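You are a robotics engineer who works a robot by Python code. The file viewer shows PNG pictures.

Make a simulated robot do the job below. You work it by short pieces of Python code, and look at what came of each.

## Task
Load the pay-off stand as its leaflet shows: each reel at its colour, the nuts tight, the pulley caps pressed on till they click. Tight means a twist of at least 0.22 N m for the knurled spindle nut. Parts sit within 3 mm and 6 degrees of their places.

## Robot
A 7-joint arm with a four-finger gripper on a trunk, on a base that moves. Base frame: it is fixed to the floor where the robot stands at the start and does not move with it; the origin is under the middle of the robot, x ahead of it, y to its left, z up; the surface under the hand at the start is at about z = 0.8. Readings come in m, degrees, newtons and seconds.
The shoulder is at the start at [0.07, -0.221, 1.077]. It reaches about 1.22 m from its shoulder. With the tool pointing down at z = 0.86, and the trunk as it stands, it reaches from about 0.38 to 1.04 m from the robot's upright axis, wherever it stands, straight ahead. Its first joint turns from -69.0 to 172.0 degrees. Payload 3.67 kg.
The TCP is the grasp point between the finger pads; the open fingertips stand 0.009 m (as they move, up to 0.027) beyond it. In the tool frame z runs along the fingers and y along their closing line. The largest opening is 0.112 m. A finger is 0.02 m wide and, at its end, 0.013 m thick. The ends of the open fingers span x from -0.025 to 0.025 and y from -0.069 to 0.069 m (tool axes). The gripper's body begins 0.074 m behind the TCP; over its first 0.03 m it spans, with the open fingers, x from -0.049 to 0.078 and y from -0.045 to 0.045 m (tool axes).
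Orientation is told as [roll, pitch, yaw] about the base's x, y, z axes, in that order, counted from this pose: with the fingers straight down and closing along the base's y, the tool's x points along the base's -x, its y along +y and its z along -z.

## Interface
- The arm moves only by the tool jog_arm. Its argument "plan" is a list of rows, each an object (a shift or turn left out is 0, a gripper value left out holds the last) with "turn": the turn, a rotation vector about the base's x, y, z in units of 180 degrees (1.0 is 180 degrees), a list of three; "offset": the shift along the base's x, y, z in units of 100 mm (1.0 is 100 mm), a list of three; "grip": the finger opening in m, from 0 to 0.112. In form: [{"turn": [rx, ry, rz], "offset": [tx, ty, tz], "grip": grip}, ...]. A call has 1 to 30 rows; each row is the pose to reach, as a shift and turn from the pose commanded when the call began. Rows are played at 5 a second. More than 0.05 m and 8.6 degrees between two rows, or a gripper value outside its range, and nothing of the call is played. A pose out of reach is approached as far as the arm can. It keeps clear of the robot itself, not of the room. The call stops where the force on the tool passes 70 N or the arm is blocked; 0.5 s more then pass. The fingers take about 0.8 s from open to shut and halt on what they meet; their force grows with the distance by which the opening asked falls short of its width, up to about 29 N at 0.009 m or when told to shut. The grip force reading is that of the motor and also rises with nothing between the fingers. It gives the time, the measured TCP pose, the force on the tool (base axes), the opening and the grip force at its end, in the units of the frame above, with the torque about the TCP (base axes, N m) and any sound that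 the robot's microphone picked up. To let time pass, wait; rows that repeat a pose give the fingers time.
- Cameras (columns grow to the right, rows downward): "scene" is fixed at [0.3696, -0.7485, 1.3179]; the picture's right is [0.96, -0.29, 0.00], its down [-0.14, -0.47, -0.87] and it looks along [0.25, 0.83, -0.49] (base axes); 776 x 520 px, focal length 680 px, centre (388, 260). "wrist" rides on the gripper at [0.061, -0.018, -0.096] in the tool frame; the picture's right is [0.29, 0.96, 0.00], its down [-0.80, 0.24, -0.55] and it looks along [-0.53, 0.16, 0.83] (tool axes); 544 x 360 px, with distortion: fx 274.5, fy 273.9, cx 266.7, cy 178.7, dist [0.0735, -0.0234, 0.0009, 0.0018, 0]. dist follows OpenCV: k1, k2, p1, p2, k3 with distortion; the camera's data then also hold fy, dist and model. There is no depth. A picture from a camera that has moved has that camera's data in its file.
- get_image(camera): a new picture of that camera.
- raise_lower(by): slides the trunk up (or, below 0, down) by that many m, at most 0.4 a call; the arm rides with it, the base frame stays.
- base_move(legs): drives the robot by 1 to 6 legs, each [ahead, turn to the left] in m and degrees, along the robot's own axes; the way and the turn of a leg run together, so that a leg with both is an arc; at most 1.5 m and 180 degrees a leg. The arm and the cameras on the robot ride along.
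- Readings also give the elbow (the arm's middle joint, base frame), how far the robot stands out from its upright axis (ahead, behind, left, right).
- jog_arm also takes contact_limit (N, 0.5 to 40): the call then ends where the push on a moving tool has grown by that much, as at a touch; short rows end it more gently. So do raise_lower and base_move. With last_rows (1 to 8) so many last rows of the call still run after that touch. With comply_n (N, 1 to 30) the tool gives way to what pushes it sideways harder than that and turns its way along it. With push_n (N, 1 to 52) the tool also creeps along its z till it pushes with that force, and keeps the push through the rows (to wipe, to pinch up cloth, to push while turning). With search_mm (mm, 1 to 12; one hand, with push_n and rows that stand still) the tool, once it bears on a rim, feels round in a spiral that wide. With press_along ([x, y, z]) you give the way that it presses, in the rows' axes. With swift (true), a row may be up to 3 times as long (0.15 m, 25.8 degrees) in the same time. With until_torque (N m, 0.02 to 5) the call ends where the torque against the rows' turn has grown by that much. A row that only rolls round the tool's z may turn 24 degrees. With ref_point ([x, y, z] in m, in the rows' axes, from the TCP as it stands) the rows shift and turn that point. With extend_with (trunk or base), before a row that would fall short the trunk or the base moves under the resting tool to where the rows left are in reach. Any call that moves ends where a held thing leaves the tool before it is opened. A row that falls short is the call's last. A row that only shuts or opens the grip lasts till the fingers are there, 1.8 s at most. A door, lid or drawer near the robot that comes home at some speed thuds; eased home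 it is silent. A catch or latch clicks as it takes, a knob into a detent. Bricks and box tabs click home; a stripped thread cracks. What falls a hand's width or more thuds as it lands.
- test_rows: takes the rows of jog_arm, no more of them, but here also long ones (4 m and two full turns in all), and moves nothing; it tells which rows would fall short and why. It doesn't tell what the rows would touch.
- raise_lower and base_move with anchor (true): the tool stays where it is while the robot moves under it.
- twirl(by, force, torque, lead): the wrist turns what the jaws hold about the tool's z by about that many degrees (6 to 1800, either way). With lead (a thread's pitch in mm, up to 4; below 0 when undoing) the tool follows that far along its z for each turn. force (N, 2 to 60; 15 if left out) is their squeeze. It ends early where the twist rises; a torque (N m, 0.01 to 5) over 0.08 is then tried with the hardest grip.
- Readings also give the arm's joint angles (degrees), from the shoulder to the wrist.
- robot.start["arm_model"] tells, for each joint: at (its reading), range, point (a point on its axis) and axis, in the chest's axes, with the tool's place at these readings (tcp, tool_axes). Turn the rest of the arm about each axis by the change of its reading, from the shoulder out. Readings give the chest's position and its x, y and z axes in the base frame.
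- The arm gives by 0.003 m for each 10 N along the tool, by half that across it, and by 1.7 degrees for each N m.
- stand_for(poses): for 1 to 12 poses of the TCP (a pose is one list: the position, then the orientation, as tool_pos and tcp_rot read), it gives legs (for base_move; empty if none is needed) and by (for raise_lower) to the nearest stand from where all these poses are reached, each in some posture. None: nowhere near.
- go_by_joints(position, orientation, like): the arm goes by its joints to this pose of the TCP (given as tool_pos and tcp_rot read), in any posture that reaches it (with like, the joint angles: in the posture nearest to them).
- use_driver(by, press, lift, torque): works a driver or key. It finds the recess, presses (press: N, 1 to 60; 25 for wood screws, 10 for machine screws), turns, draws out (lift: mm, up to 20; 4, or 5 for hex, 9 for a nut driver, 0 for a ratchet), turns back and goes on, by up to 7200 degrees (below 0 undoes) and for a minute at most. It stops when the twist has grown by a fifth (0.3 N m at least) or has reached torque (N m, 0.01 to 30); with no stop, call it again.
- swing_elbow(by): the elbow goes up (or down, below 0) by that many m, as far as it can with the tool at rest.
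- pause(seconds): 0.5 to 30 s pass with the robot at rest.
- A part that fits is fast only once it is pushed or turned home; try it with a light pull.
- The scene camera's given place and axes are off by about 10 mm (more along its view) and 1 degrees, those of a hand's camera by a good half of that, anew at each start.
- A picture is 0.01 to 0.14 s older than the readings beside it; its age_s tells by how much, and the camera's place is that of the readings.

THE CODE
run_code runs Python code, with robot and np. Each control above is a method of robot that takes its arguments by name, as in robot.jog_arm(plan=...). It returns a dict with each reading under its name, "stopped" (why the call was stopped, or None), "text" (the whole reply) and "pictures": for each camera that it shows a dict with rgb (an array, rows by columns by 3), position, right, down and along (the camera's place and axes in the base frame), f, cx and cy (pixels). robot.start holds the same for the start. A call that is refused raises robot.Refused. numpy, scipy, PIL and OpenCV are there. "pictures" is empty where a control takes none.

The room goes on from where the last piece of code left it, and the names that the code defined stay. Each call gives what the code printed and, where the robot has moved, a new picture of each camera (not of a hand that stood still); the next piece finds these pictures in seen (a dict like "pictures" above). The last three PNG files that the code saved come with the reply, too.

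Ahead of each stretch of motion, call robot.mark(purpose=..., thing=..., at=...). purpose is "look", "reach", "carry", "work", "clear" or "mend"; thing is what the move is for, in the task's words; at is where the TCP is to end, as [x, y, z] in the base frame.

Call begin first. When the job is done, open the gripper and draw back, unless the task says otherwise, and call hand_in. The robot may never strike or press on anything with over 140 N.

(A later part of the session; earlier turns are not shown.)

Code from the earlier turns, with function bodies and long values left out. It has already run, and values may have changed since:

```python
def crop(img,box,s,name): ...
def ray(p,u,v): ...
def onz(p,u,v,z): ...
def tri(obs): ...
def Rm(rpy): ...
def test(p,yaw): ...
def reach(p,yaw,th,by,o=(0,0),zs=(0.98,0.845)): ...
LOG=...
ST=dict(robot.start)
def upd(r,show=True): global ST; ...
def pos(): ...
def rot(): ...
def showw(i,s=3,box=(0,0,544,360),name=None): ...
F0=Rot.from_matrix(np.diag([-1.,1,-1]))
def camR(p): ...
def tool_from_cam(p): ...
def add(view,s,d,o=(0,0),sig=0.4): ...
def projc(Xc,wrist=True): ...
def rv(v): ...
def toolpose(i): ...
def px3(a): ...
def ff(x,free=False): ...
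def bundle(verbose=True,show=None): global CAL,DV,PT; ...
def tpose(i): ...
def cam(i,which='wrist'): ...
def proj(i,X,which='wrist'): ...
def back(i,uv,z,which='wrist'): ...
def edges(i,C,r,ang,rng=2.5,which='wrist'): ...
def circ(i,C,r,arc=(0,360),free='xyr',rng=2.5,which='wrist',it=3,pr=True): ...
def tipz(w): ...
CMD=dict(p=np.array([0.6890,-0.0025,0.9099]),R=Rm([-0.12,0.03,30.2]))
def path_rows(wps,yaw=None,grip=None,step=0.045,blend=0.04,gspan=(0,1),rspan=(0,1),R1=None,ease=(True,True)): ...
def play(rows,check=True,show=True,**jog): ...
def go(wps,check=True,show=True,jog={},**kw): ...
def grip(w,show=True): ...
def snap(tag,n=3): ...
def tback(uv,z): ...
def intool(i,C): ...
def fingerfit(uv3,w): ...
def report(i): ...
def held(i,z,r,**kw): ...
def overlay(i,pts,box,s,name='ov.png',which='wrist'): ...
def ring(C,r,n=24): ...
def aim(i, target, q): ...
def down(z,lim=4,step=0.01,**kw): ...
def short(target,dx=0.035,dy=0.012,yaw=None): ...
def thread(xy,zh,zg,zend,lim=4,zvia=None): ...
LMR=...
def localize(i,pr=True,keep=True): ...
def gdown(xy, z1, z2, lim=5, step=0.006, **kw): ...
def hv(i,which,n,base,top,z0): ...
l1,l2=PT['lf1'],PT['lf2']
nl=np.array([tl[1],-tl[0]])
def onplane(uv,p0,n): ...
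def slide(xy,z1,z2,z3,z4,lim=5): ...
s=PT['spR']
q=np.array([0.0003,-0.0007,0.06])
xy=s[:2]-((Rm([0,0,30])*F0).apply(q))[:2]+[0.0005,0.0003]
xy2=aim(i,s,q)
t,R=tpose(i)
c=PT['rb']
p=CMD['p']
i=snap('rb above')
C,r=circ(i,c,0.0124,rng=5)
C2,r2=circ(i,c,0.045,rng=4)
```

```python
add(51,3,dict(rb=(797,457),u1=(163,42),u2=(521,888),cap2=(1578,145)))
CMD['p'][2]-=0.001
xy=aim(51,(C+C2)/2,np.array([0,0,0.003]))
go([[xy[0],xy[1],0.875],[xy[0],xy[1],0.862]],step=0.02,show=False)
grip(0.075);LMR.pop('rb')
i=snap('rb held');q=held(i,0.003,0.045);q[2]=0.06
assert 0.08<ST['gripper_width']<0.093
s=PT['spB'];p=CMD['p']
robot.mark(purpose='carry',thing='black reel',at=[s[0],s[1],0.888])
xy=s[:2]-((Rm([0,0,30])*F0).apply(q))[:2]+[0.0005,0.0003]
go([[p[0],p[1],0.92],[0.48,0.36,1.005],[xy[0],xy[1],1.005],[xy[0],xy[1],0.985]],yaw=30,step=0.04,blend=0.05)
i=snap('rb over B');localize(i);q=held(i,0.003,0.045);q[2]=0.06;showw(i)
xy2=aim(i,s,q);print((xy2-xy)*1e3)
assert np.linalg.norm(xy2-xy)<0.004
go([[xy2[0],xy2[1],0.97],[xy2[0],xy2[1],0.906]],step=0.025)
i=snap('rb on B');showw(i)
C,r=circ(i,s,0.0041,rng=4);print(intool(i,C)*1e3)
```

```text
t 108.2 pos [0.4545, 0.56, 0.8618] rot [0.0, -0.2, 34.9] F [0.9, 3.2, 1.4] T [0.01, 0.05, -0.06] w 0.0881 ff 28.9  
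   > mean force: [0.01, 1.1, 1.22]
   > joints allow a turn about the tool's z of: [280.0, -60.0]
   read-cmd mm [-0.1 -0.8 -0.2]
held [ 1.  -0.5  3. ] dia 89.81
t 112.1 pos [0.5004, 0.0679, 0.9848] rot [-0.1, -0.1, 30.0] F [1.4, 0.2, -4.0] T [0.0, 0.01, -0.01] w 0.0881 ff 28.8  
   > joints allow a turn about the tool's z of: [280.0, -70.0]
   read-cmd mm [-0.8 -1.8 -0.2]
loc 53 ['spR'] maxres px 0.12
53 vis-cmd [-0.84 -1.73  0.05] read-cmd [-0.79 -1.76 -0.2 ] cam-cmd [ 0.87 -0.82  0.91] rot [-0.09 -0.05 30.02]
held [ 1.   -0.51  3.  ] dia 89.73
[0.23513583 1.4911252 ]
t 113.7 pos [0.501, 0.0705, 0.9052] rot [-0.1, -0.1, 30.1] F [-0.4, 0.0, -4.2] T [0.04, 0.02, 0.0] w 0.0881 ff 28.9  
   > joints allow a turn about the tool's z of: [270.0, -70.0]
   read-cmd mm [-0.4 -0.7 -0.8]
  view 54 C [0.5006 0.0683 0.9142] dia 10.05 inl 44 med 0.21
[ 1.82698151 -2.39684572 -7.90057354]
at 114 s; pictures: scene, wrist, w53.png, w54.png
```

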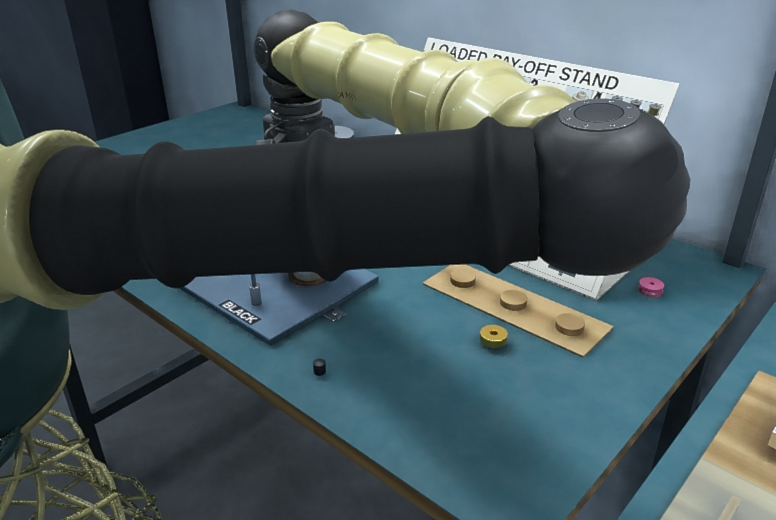

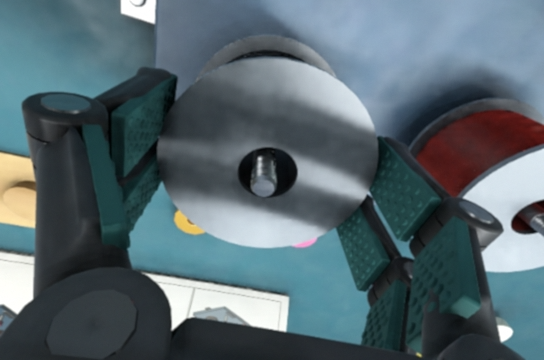

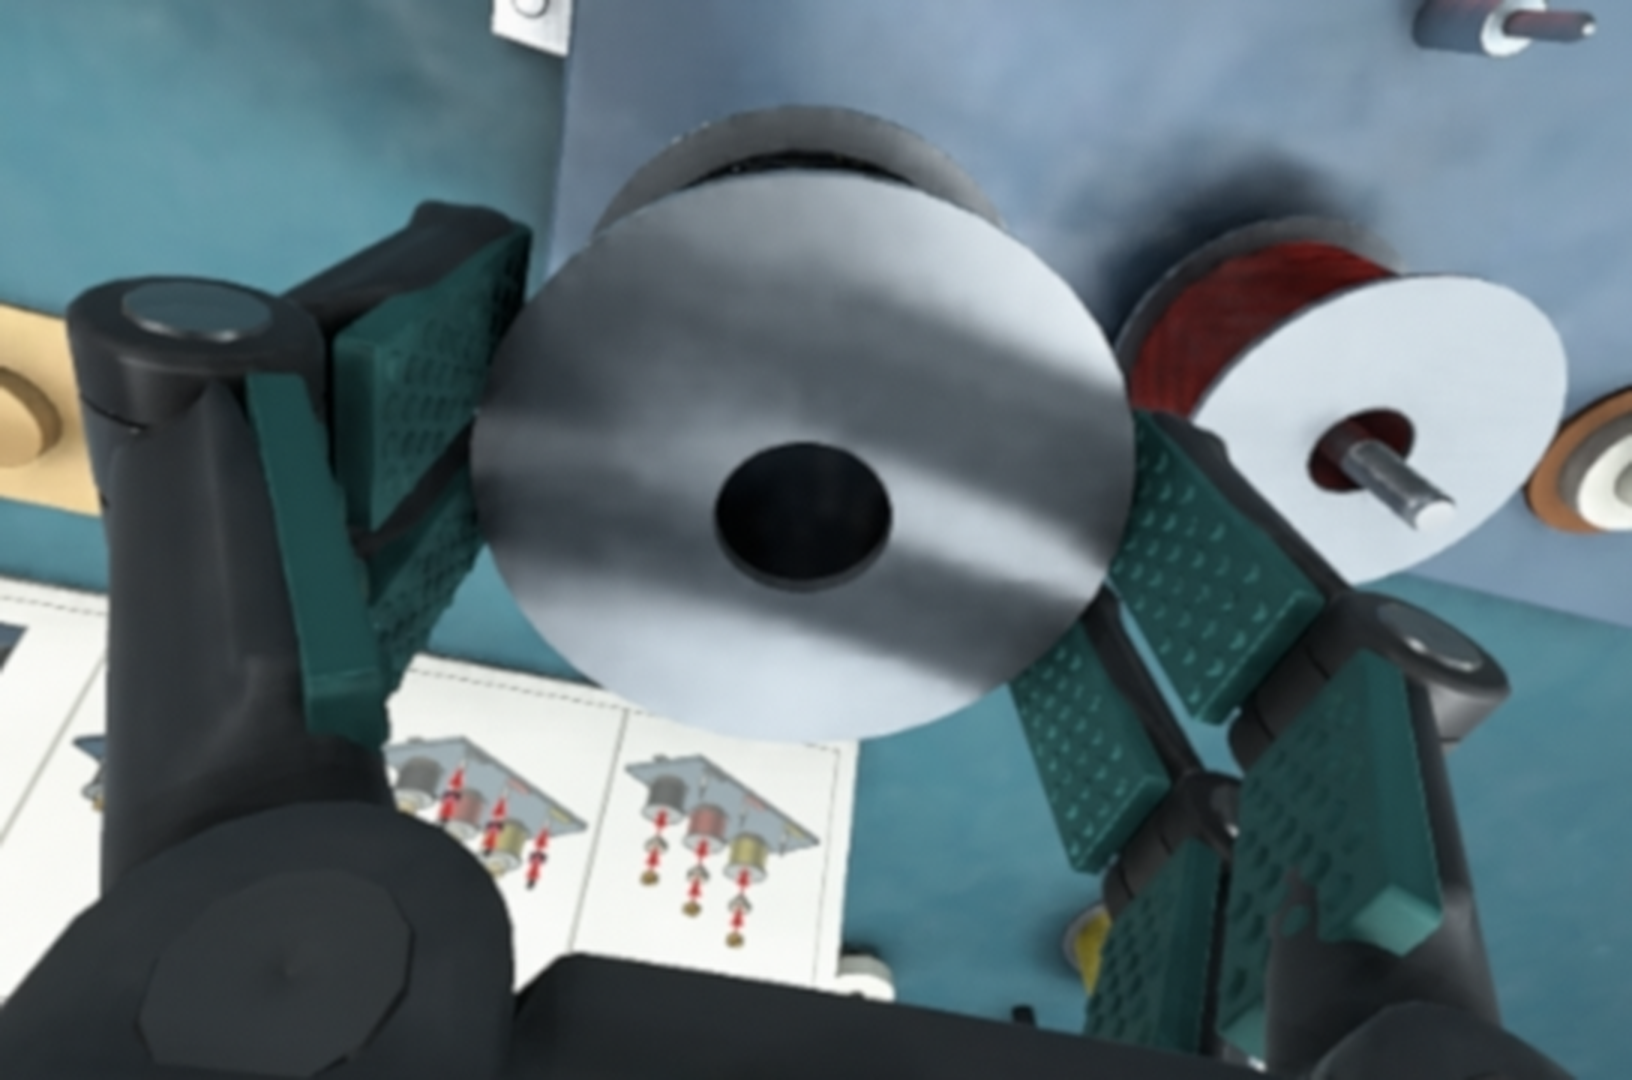

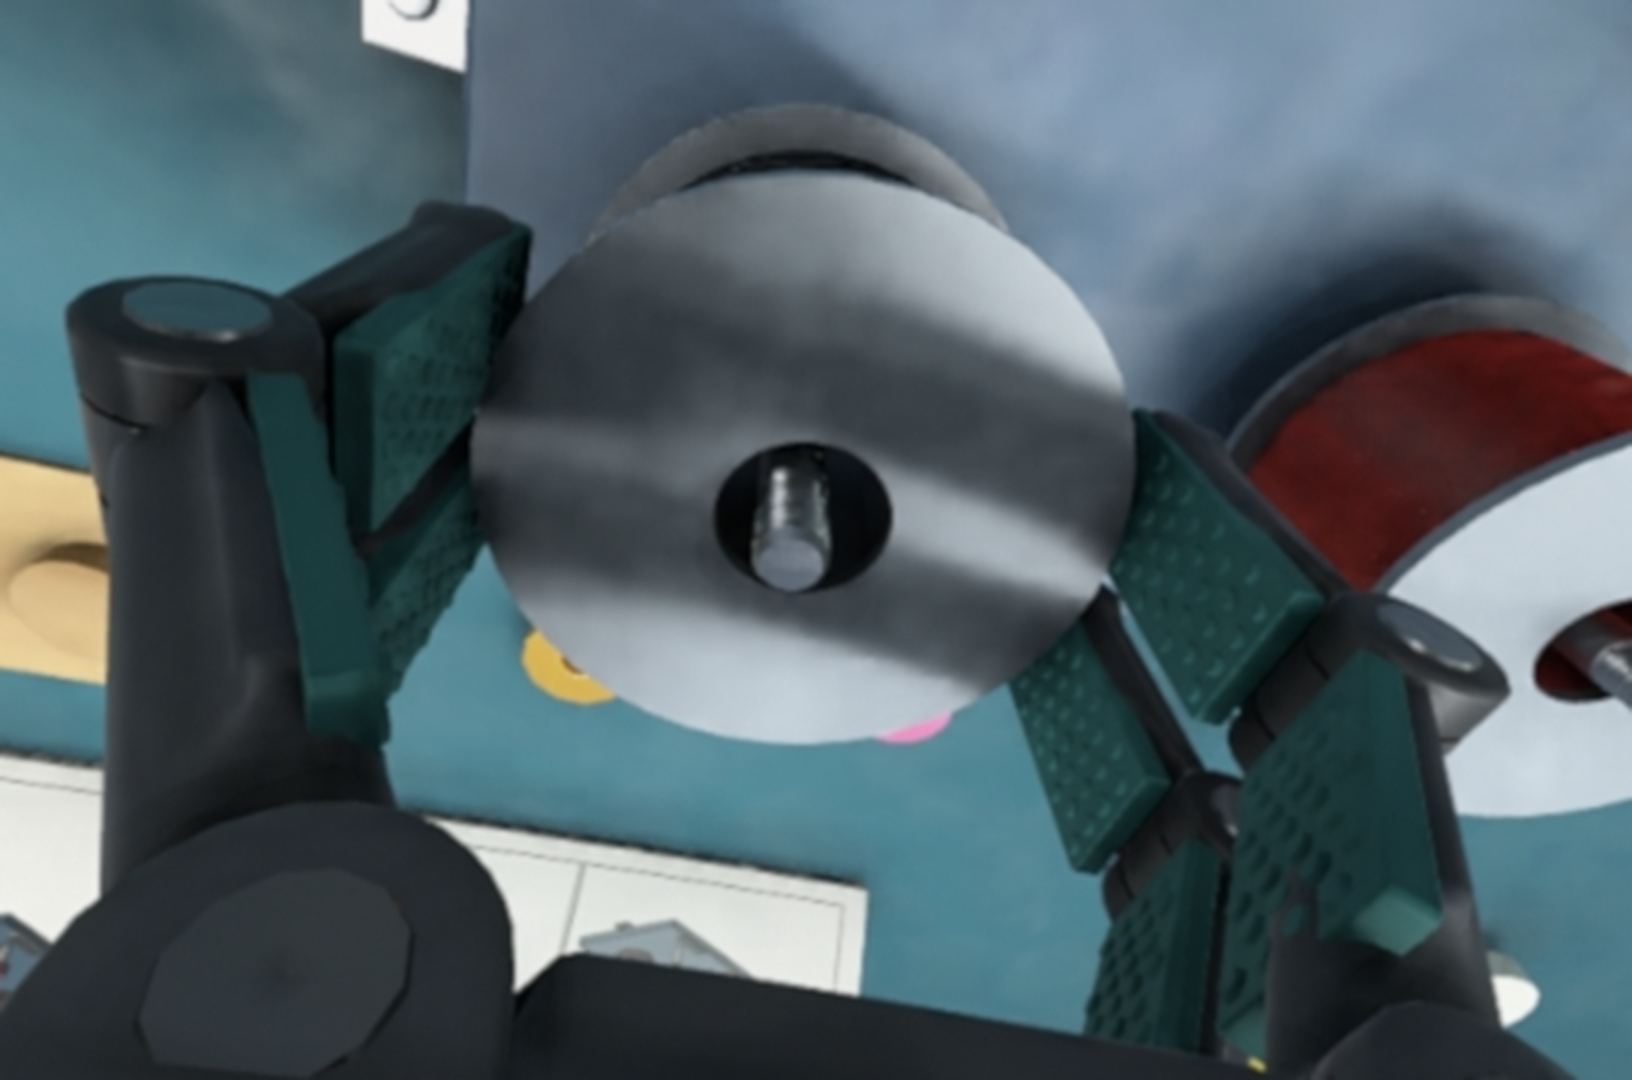

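```python
add(53,3,dict(pR=(1588,28),spR=(1435,514)))
xy3=aim(54,C,np.array([0.001,-0.0005,-0.008]));print((xy3-xy2)*1e3)
r=gdown(xy3,0.903,0.882,lim=7,step=0.006)
i=snap('rb seated');showw(i)
assert r['stopped'] and pos()[2]<0.892
robot.mark(purpose='clear',thing='black reel',at=[*map(float,CMD['p'][:2]),0.95])
grip(0.112)
i=snap('rb rel');t,R=tpose(i);C,r=circ(i,t+R@[0,0,0.003],0.045,free='xyz');print(intool(i,C)*1e3)
c=PT['ry'];p=CMD['p']
robot.mark(purpose='reach',thing='yellow reel',at=[c[0],c[1],0.862])
go([[p[0],p[1],0.965],[0.56,0.40,0.955],[c[0],c[1],0.93],[c[0],c[1],0.886]],blend=0.035,yaw=35,rspan=(0.2,0.8))
i=snap('ry above');showw(i)
C,r=circ(i,c,0.0124,rng=5);C2,r2=circ(i,c,0.045,rng=4);report(i);print(intool(i,C)*1e3,intool(i,C2)*1e3,ST['elbow'])
```

```text
[ 0.234339   -2.05604693]
t 115.3 pos [0.5016, 0.0691, 0.8879] rot [0.0, -0.2, 30.0] F [-0.8, 0.3, -3.5] T [0.04, 0.06, -0.02] w 0.0881 ff 28.9 STOP stopped in row 5: the force on the tool changed by as much as was asked; the commanded pose now lies on the row's line, as far along as the tool got
   > joints allow a turn about the tool's z of: [270.0, -70.0]
   > stopped in row 5: the force on the tool changed by as much as was asked; the commanded pose now lies on the row's line, as far along as the tool got
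t 115.9 pos [0.5011, 0.0692, 0.8877] rot [0.1, -0.1, 30.0] F [0.0, -0.7, 0.4] T [-0.02, 0.05, -0.01] w 0.1118 ff 0.1  
   > mean force: [-0.13, -0.39, -0.98]
   > joints allow a turn about the tool's z of: [270.0, -70.0]
   read-cmd mm [-0.6  0.1 -1.7]
  view 56 C [0.5018 0.0681 0.8846] dia 90.0 inl 52 med 0.17
[ 0.12005011 -0.8251676   3.41802251]
t 119.4 pos [0.631, 0.495, 0.8855] rot [0.1, -0.1, 34.7] F [-0.1, -0.2, 0.0] T [0.01, 0.01, 0.0] w 0.1118 ff 0.0  
   > joints allow a turn about the tool's z of: [320.0, -50.0]
   read-cmd mm [ 0.3 -2.8 -0.5]
  view 57 C [0.6316 0.4978 0.8593] dia 25.01 inl 61 med 0.09
  view 57 C [0.6316 0.4978 0.8593] dia 90.0 inl 63 med 0.09
57 vis-cmd [ 0.88 -1.2  -0.9 ] read-cmd [ 0.32 -2.82 -0.5 ] cam-cmd [ 1.45  0.42 -1.3 ] rot [ 0.07  0.   34.8 ]
[-0.73672497  0.94849658 25.79862795] [-0.7532281   0.91399503 25.79858743] [0.6329, 0.0172, 1.1256]
at 119 s; pictures: scene, wrist, w55.png, w57.png
```

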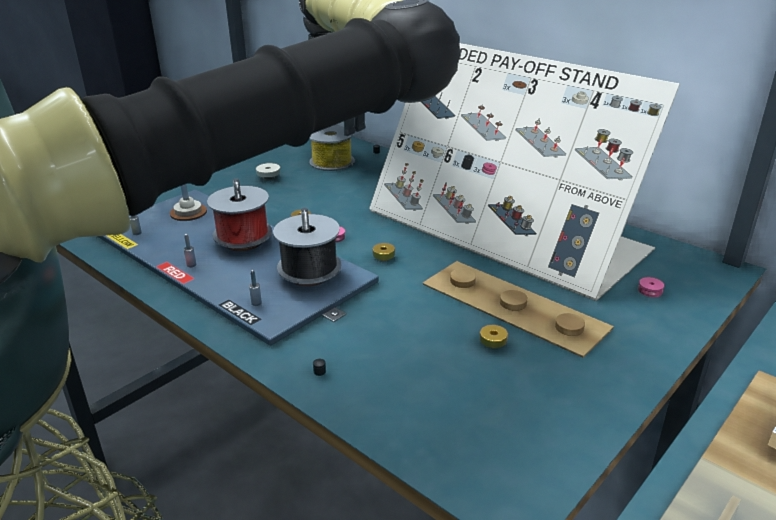

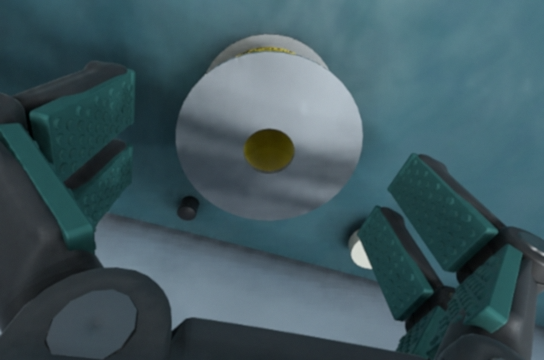

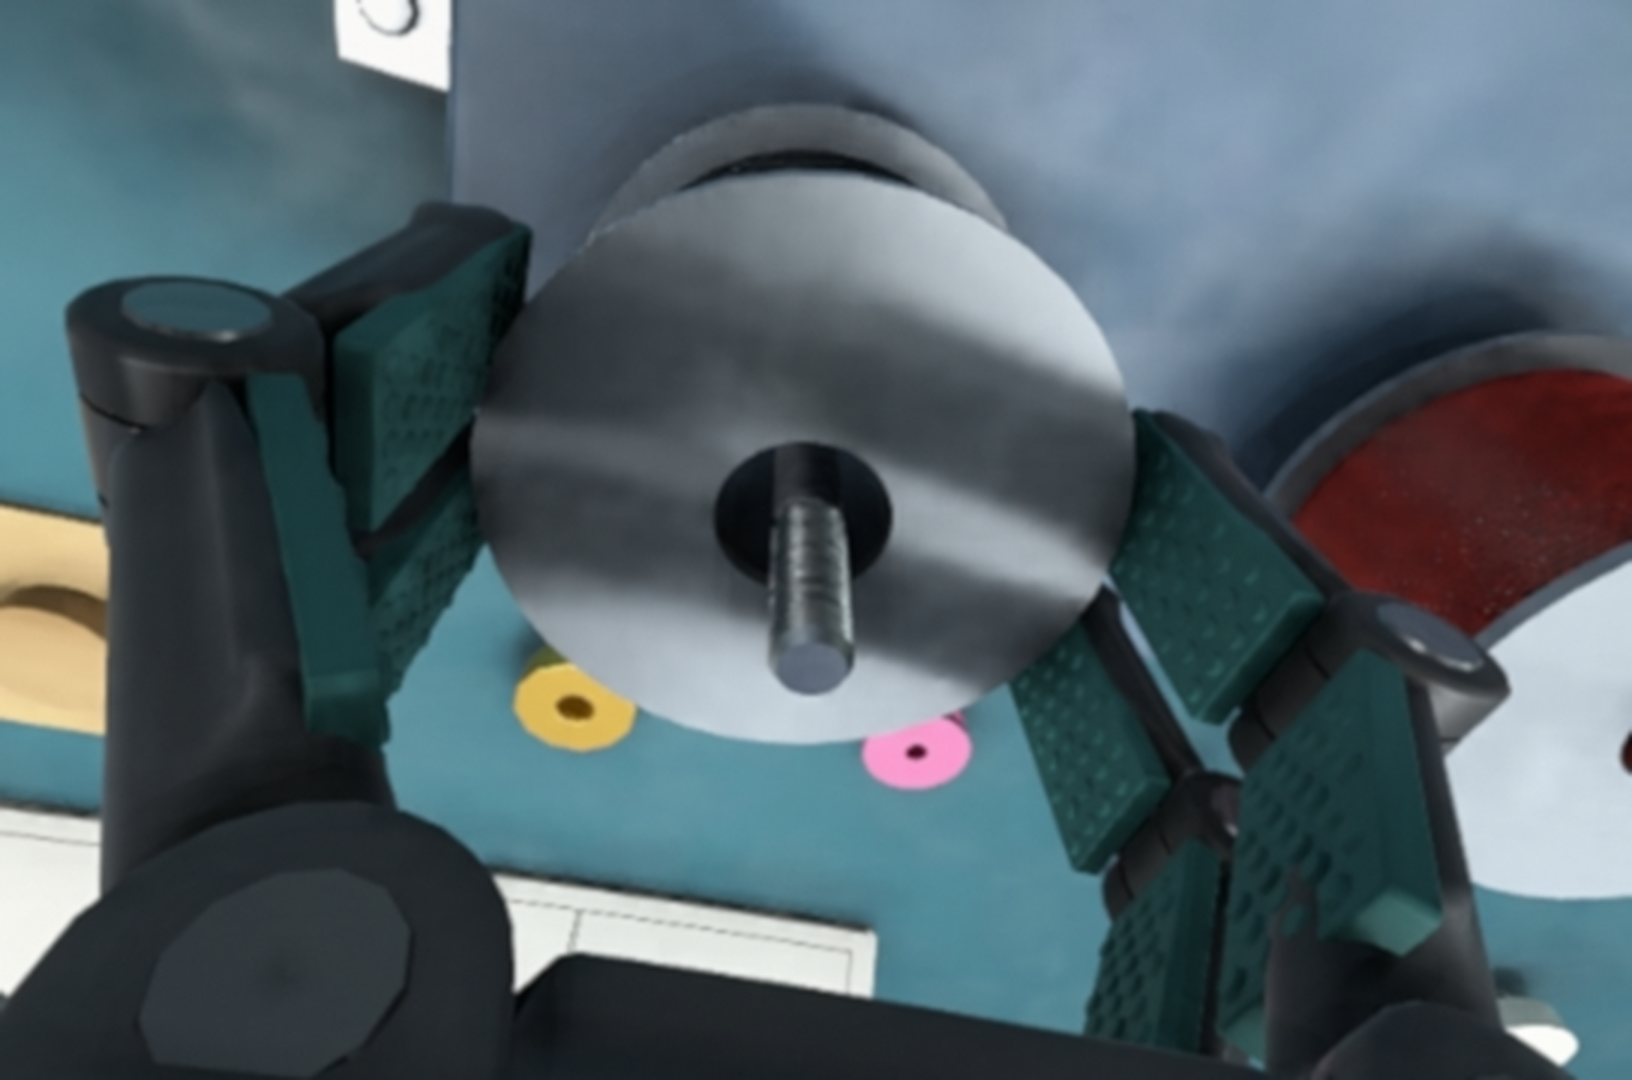

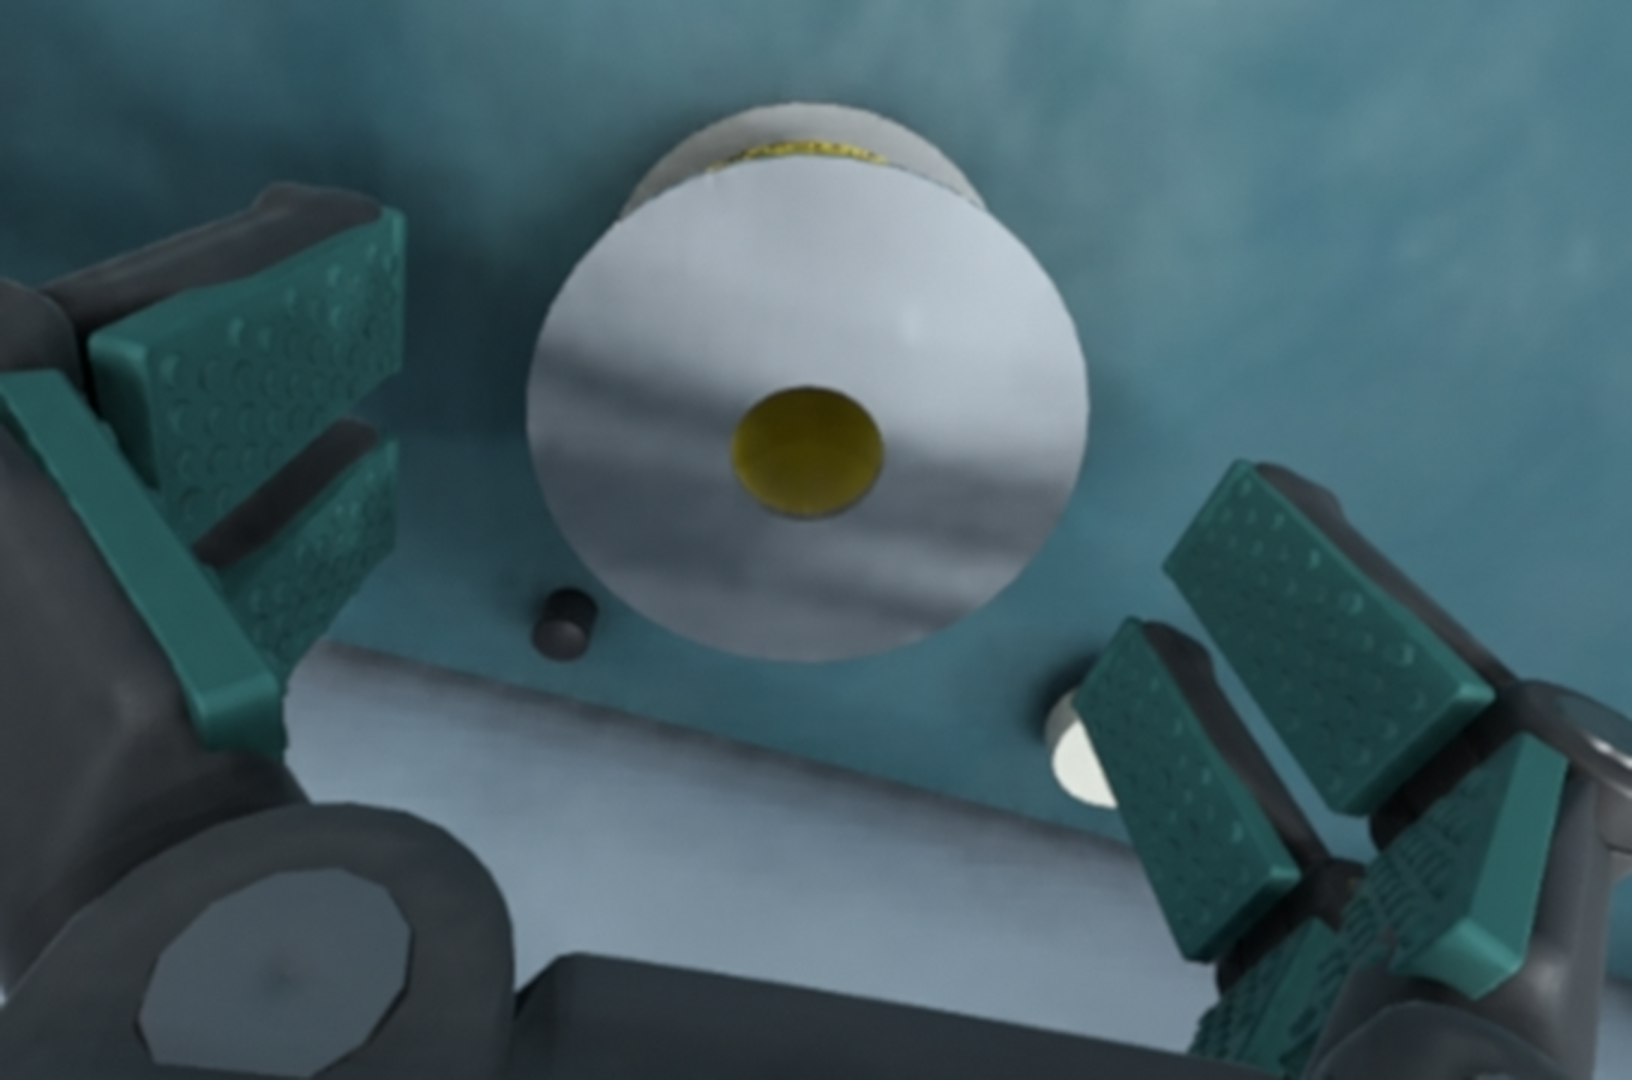

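```python
add(57,3,dict(ry=(807,452),cap3=(560,637)))
for X in back(57,px3([(330,641),(700,732),(1130,850)]),0.799): print('table back edge n',(X-l1)[:2]@nl)
print('u2 n',(PT['u2']-l1)[:2]@nl)
xy=aim(57,(C+C2)/2,np.array([0,0,0.003]))
go([[xy[0],xy[1],0.875],[xy[0],xy[1],0.8625]],step=0.02,show=False)
grip(0.075);LMR.pop('ry')
i=snap('ry held');q=held(i,0.003,0.045);q[2]=0.06
assert 0.08<ST['gripper_width']<0.093
s=PT['spY'];p=CMD['p']
robot.mark(purpose='carry',thing='yellow reel',at=[s[0],s[1],0.888])
xy=s[:2]-((Rm([0,0,30])*F0).apply(q))[:2]+[0.0005,0.0005]
go([[p[0],p[1],0.92],[0.49,0.41,1.003],[xy[0],xy[1],1.003],[xy[0],xy[1],0.985]],yaw=30,step=0.04,blend=0.05)
i=snap('ry over Y');localize(i);q=held(i,0.003,0.045);q[2]=0.06;showw(i)
xy2=aim(i,s,q);print((xy2-xy)*1e3)
assert np.linalg.norm(xy2-xy)<0.004
xy2=(xy+xy2)/2
go([[xy2[0],xy2[1],0.97],[xy2[0],xy2[1],0.906]],step=0.025)
i=snap('ry on Y');showw(i)
C,r=circ(i,s,0.0041,rng=4);print(intool(i,C)*1e3)
```

```text
table back edge n 0.2446840105444449
table back edge n 0.24512966347789605
table back edge n 0.24797379769351394
u2 n 0.1858062021396222
t 121.2 pos [0.6297, 0.4991, 0.8608] rot [0.0, -0.1, 34.7] F [-0.1, -0.6, 1.7] T [-0.02, -0.1, 0.01] w 0.0882 ff 28.3  
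   > mean force: [0.37, -0.32, 0.96]
   > joints allow a turn about the tool's z of: [320.0, -50.0]
   read-cmd mm [-1.   0.1 -1.7]
held [-0.7  -0.46  3.  ] dia 90.19
t 124.2 pos [0.345, 0.3253, 0.9829] rot [0.1, 0.1, 30.0] F [0.8, -0.2, -4.1] T [0.0, 0.0, -0.05] w 0.0882 ff 28.6  
   > joints allow a turn about the tool's z of: [290.0, -90.0]
   read-cmd mm [ 0.  -0.4 -2.1]
loc 59 ['pk2'] maxres px 0.03
59 vis-cmd [-0.36  0.12 -2.23] read-cmd [ 0.03 -0.39 -2.1 ] cam-cmd [-0.66  0.31 -2.16] rot [ 0.06  0.17 30.01]
held [-0.62 -0.42  3.  ] dia 90.04
[ 0.13993823 -0.57724064]
t 125.8 pos [0.3453, 0.3236, 0.9048] rot [0.1, 0.0, 30.0] F [-0.6, 0.2, -4.7] T [0.01, 0.02, 0.01] w 0.0882 ff 28.4  
   > joints allow a turn about the tool's z of: [290.0, -90.0]
   read-cmd mm [ 0.3 -1.8 -1.2]
  view 60 C [0.3464 0.3248 0.9141] dia 9.9 inl 37 med 0.26
[-0.8286047   0.13092154 -9.28796183]
at 126 s; pictures: scene, wrist, w59.png, w60.png
```

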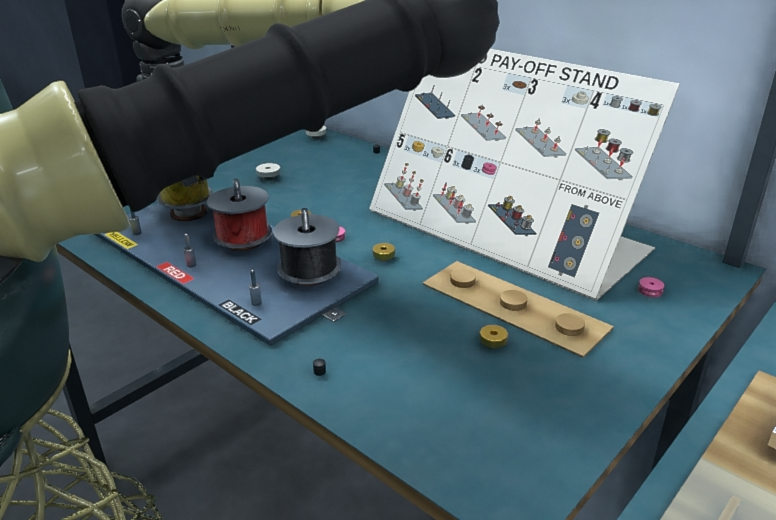

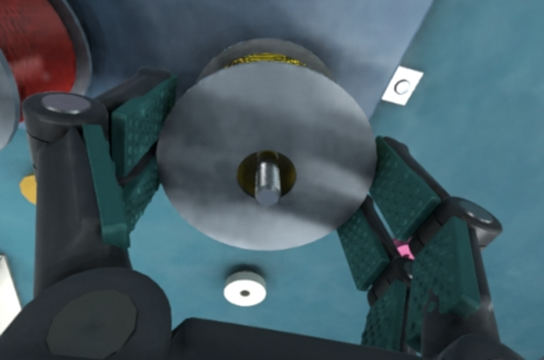

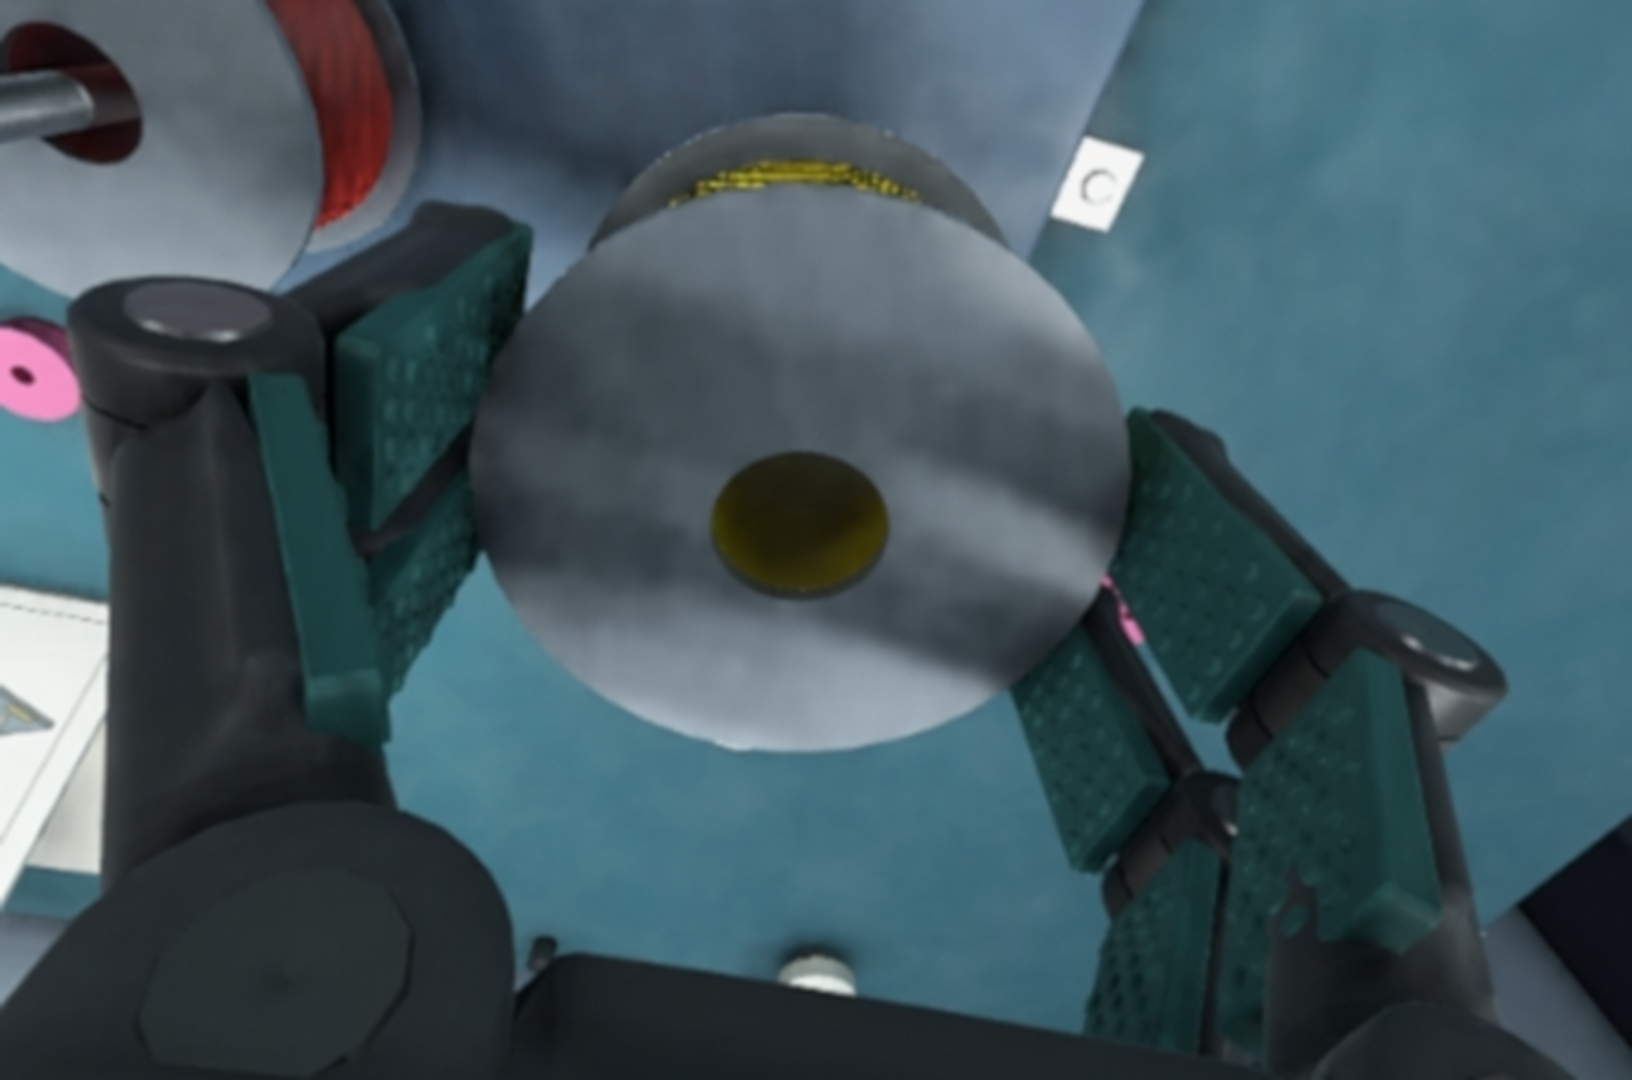

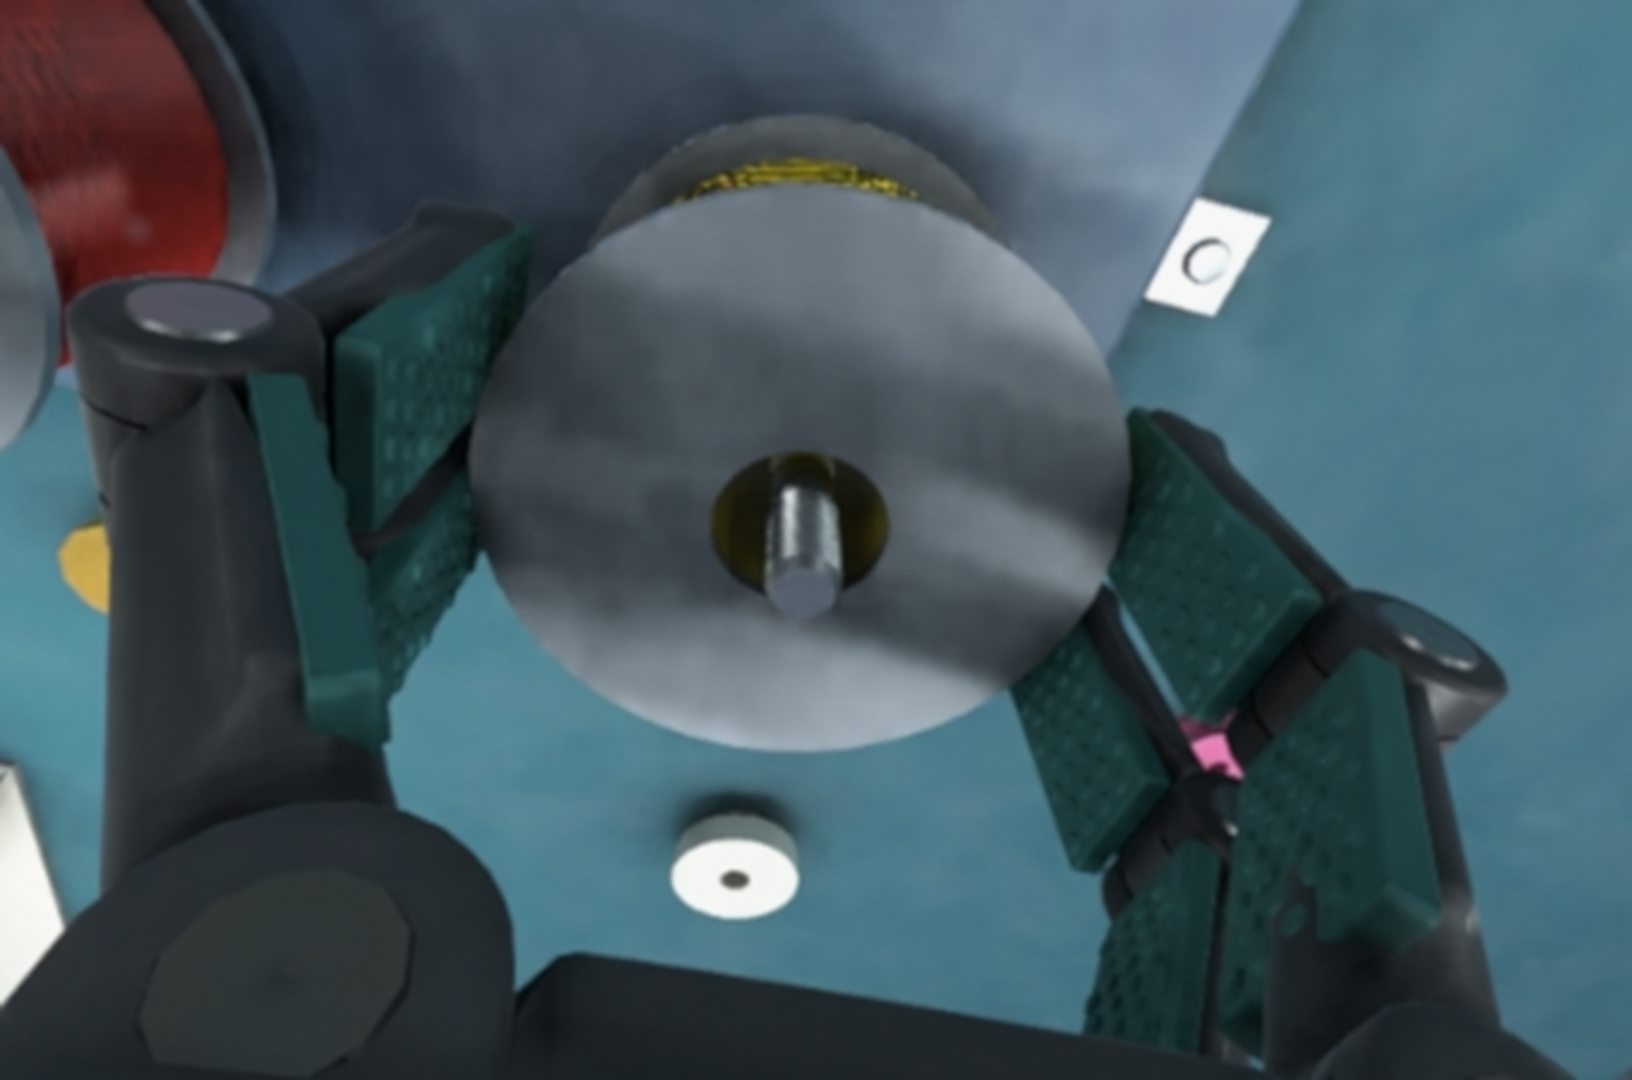

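```python
xy3=aim(60,C,np.array([-0.0006,-0.0004,-0.008]));print((xy3-xy2)*1e3)
r=gdown(xy3,0.903,0.882,lim=7,step=0.006)
assert r['stopped'] and pos()[2]<0.892
robot.mark(purpose='clear',thing='yellow reel',at=[*map(float,CMD['p'][:2]),0.95])
grip(0.108)
i=snap('ry rel');t,R=tpose(i);C,r=circ(i,t+R@[0,0,0.003],0.045,free='xyz');print(intool(i,C)*1e3)
c=PT['u1'];p=CMD['p']
robot.mark(purpose='reach',thing='upper cone',at=[c[0],c[1],0.839])
go([[p[0],p[1],0.965],[c[0],c[1],0.93],[c[0],c[1],0.864]],blend=0.035,grip=0.06,gspan=(0.45,1))
i=snap('u1 above');showw(i)
C,r=circ(i,c,0.0053,rng=4);C2,r2=circ(i,c,0.022,rng=4);report(i);print(intool(i,C)*1e3,intool(i,C2)*1e3,ST['elbow'])
```

```text
[-0.06628938  0.57353153]
t 127.4 pos [0.345, 0.3257, 0.8871] rot [0.1, 0.0, 30.0] F [0.0, 0.7, -3.6] T [-0.01, 0.01, -0.01] w 0.0882 ff 28.5 STOP stopped in row 5: the force on the tool changed by as much as was asked; the commanded pose now lies on the row's line, as far along as the tool got
   > joints allow a turn about the tool's z of: [290.0, -90.0]
   > stopped in row 5: the force on the tool changed by as much as was asked; the commanded pose now lies on the row's line, as far along as the tool got
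t 128.0 pos [0.3453, 0.3257, 0.887] rot [0.1, 0.1, 30.0] F [0.7, -1.1, 0.7] T [-0.02, 0.03, -0.02] w 0.1077 ff 0.1  
   > mean force: [0.19, 0.35, -0.89]
   > joints allow a turn about the tool's z of: [290.0, -90.0]
   read-cmd mm [ 0.3 -0.3 -1.7]
  view 61 C [0.3458 0.3261 0.8845] dia 90.0 inl 58 med 0.19
[-0.39647017 -0.30035736  3.04375413]
t 130.2 pos [0.4985, 0.4534, 0.864] rot [0.2, 0.2, 30.0] F [0.5, 1.0, -0.3] T [-0.05, 0.03, 0.0] w 0.06 ff 0.0  
   > joints allow a turn about the tool's z of: [300.0, -70.0]
   read-cmd mm [ 0.1 -1.2  0. ]
  view 62 C [0.4994 0.4549 0.8213] dia 10.87 inl 60 med 0.12
  view 62 C [0.4995 0.4549 0.8213] dia 44.0 inl 62 med 0.1
62 vis-cmd [ 0.02 -1.34 -0.  ] read-cmd [ 0.11 -1.19  0.  ] cam-cmd [-0.07 -1.49 -0.  ] rot [ 0.19  0.22 30.02]
[-1.81856567  0.82301475 42.6593863 ] [-1.9342283   0.77720786 42.6587851 ] [0.6348, -0.006, 1.1292]
at 130 s; pictures: scene, wrist, w62.png
```

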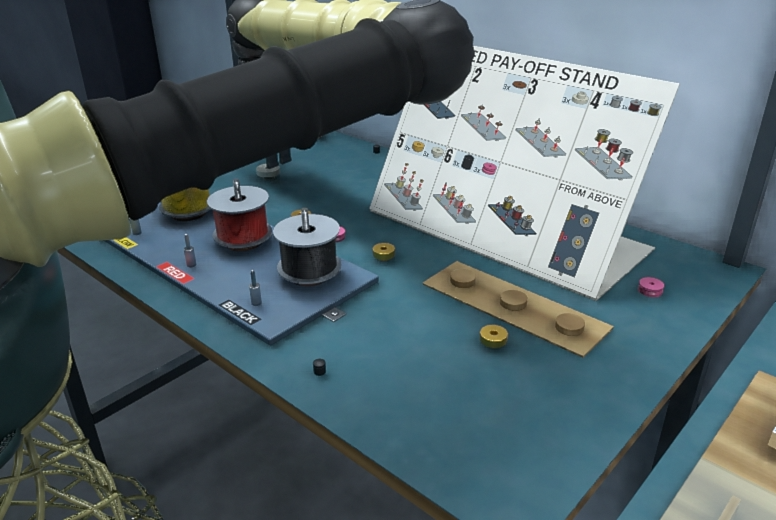

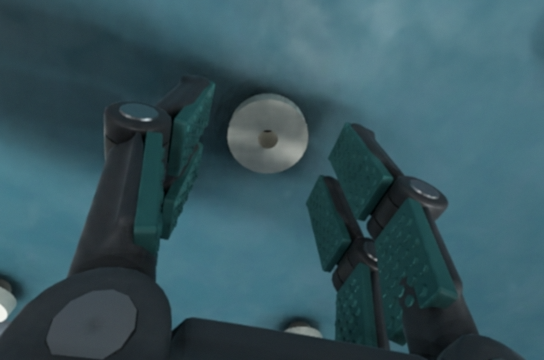

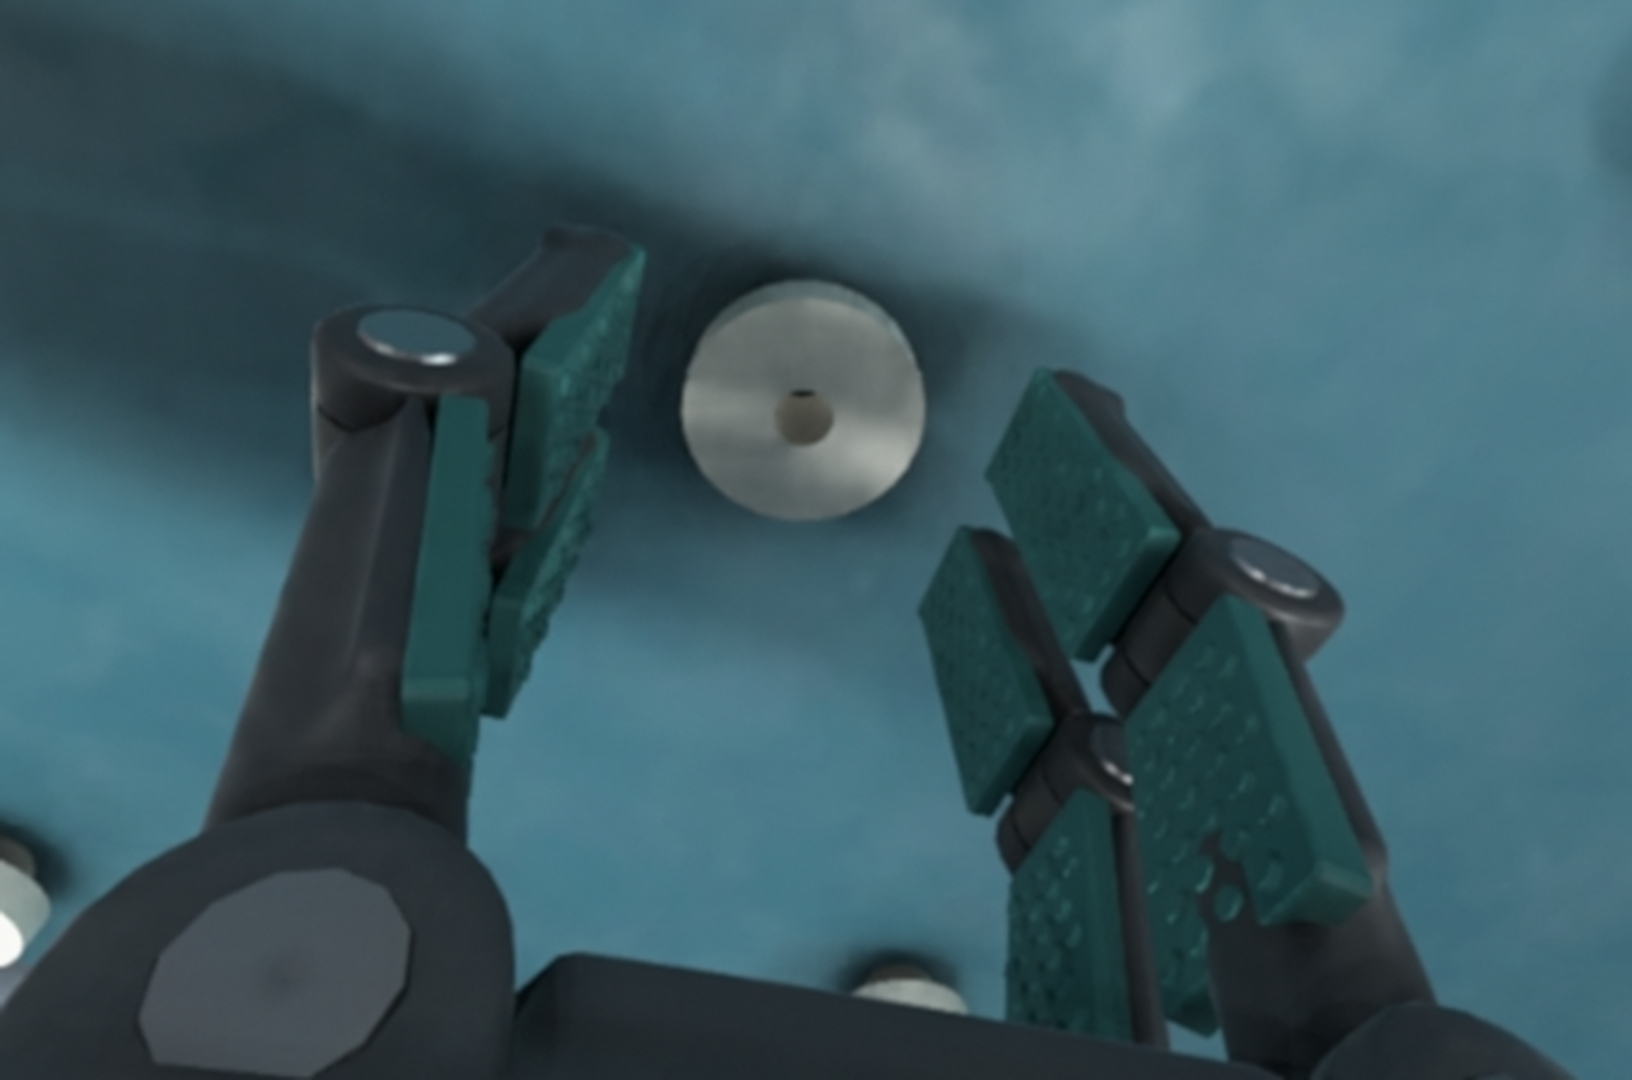

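```python
xy=aim(62,(C+C2)/2,np.array([0,0,0.017]))
go([[xy[0],xy[1],0.853],[xy[0],xy[1],0.8395]],step=0.02,show=False)
grip(0.03);LMR.pop('u1')
i=snap('u1 held');q=held(i,0.018,0.022);held(i,0.018,0.0053)
assert 0.038<ST['gripper_width']<0.046
s=PT['spB'];p=CMD['p'];a=short(s,0.032,0.0,yaw=30)
robot.mark(purpose='carry',thing='upper cone',at=[s[0],s[1],0.913])
go([[p[0],p[1],0.89],[0.52,0.33,0.972],[a[0],a[1],0.972]],blend=0.05)
i=snap('u1 near B');localize(i);showw(i)
C,r=circ(i,s,0.0041,rng=4);q=held(i,0.018,0.022);held(i,0.018,0.0053);q[2]=0.04
xy=aim(i,C,q);print(xy)
assert np.linalg.norm(C-s)<0.002
PT['rB'],_=circ(i,[*s[:2],0.8846],0.045,rng=4)
go([[xy[0],xy[1],0.970],[xy[0],xy[1],0.96]],blend=0.012,step=0.03)
i=snap('u1 over B');localize(i);showw(i)
xy2=aim(i,s,q);print('corr mm',(xy2-xy)*1e3)
Cr,_=circ(i,PT['rB'],0.045,free='xy',arc=(110,320));print('by reel',(aim(i,C+Cr-PT['rB'],q)-xy)*1e3)
```

```text
t 131.7 pos [0.4987, 0.4558, 0.8396] rot [0.2, 0.1, 30.0] F [0.1, -0.5, 0.2] T [-0.03, -0.04, 0.01] w 0.0419 ff 28.7  
   > mean force: [0.06, 0.08, 0.3]
   > joints allow a turn about the tool's z of: [270.0, -70.0]
   read-cmd mm [-0.8 -0.4  0.1]
held [-0.45 -0.3  18.  ] dia 44.02
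held [-0.14 -0.13 18.  ] dia 10.26
t 134.6 pos [0.5268, 0.0837, 0.9711] rot [0.2, 0.0, 29.9] F [0.3, 0.8, -0.8] T [0.0, -0.04, 0.01] w 0.0419 ff 28.5  
   > joints allow a turn about the tool's z of: [280.0, -70.0]
   read-cmd mm [-1.  -0.7 -0.9]
loc 64 ['spR'] maxres px 0.05
64 vis-cmd [-0.82 -1.05 -0.31] read-cmd [-0.98 -0.73 -0.9 ] cam-cmd [ 0.54 -0.99  0.31] rot [ 0.16  0.07 30.  ]
  view 64 C [0.5009 0.0673 0.9142] dia 9.01 inl 36 med 0.24
held [-0.37 -0.31 18.  ] dia 43.86
held [-0.47 -0.23 18.  ] dia 10.76
[0.50130624 0.06838227]
  view 64 C [0.5009 0.0668 0.8846] dia 90.01 inl 33 med 0.07
t 135.5 pos [0.5001, 0.0669, 0.9594] rot [0.3, 0.0, 29.9] F [-0.6, 0.1, -1.1] T [0.0, 0.02, -0.03] w 0.0419 ff 28.9  
   > joints allow a turn about the tool's z of: [280.0, -70.0]
   read-cmd mm [-1.2 -1.5 -0.6]
no landmarks
corr mm [-1.3597508   1.24450479]
  view 65 C [0.5014 0.0671 0.8846] dia 90.0 inl 56 med 0.1
by reel [-0.00693571  0.43031295]
at 135 s; pictures: scene, wrist, w64.png, w65.png
```

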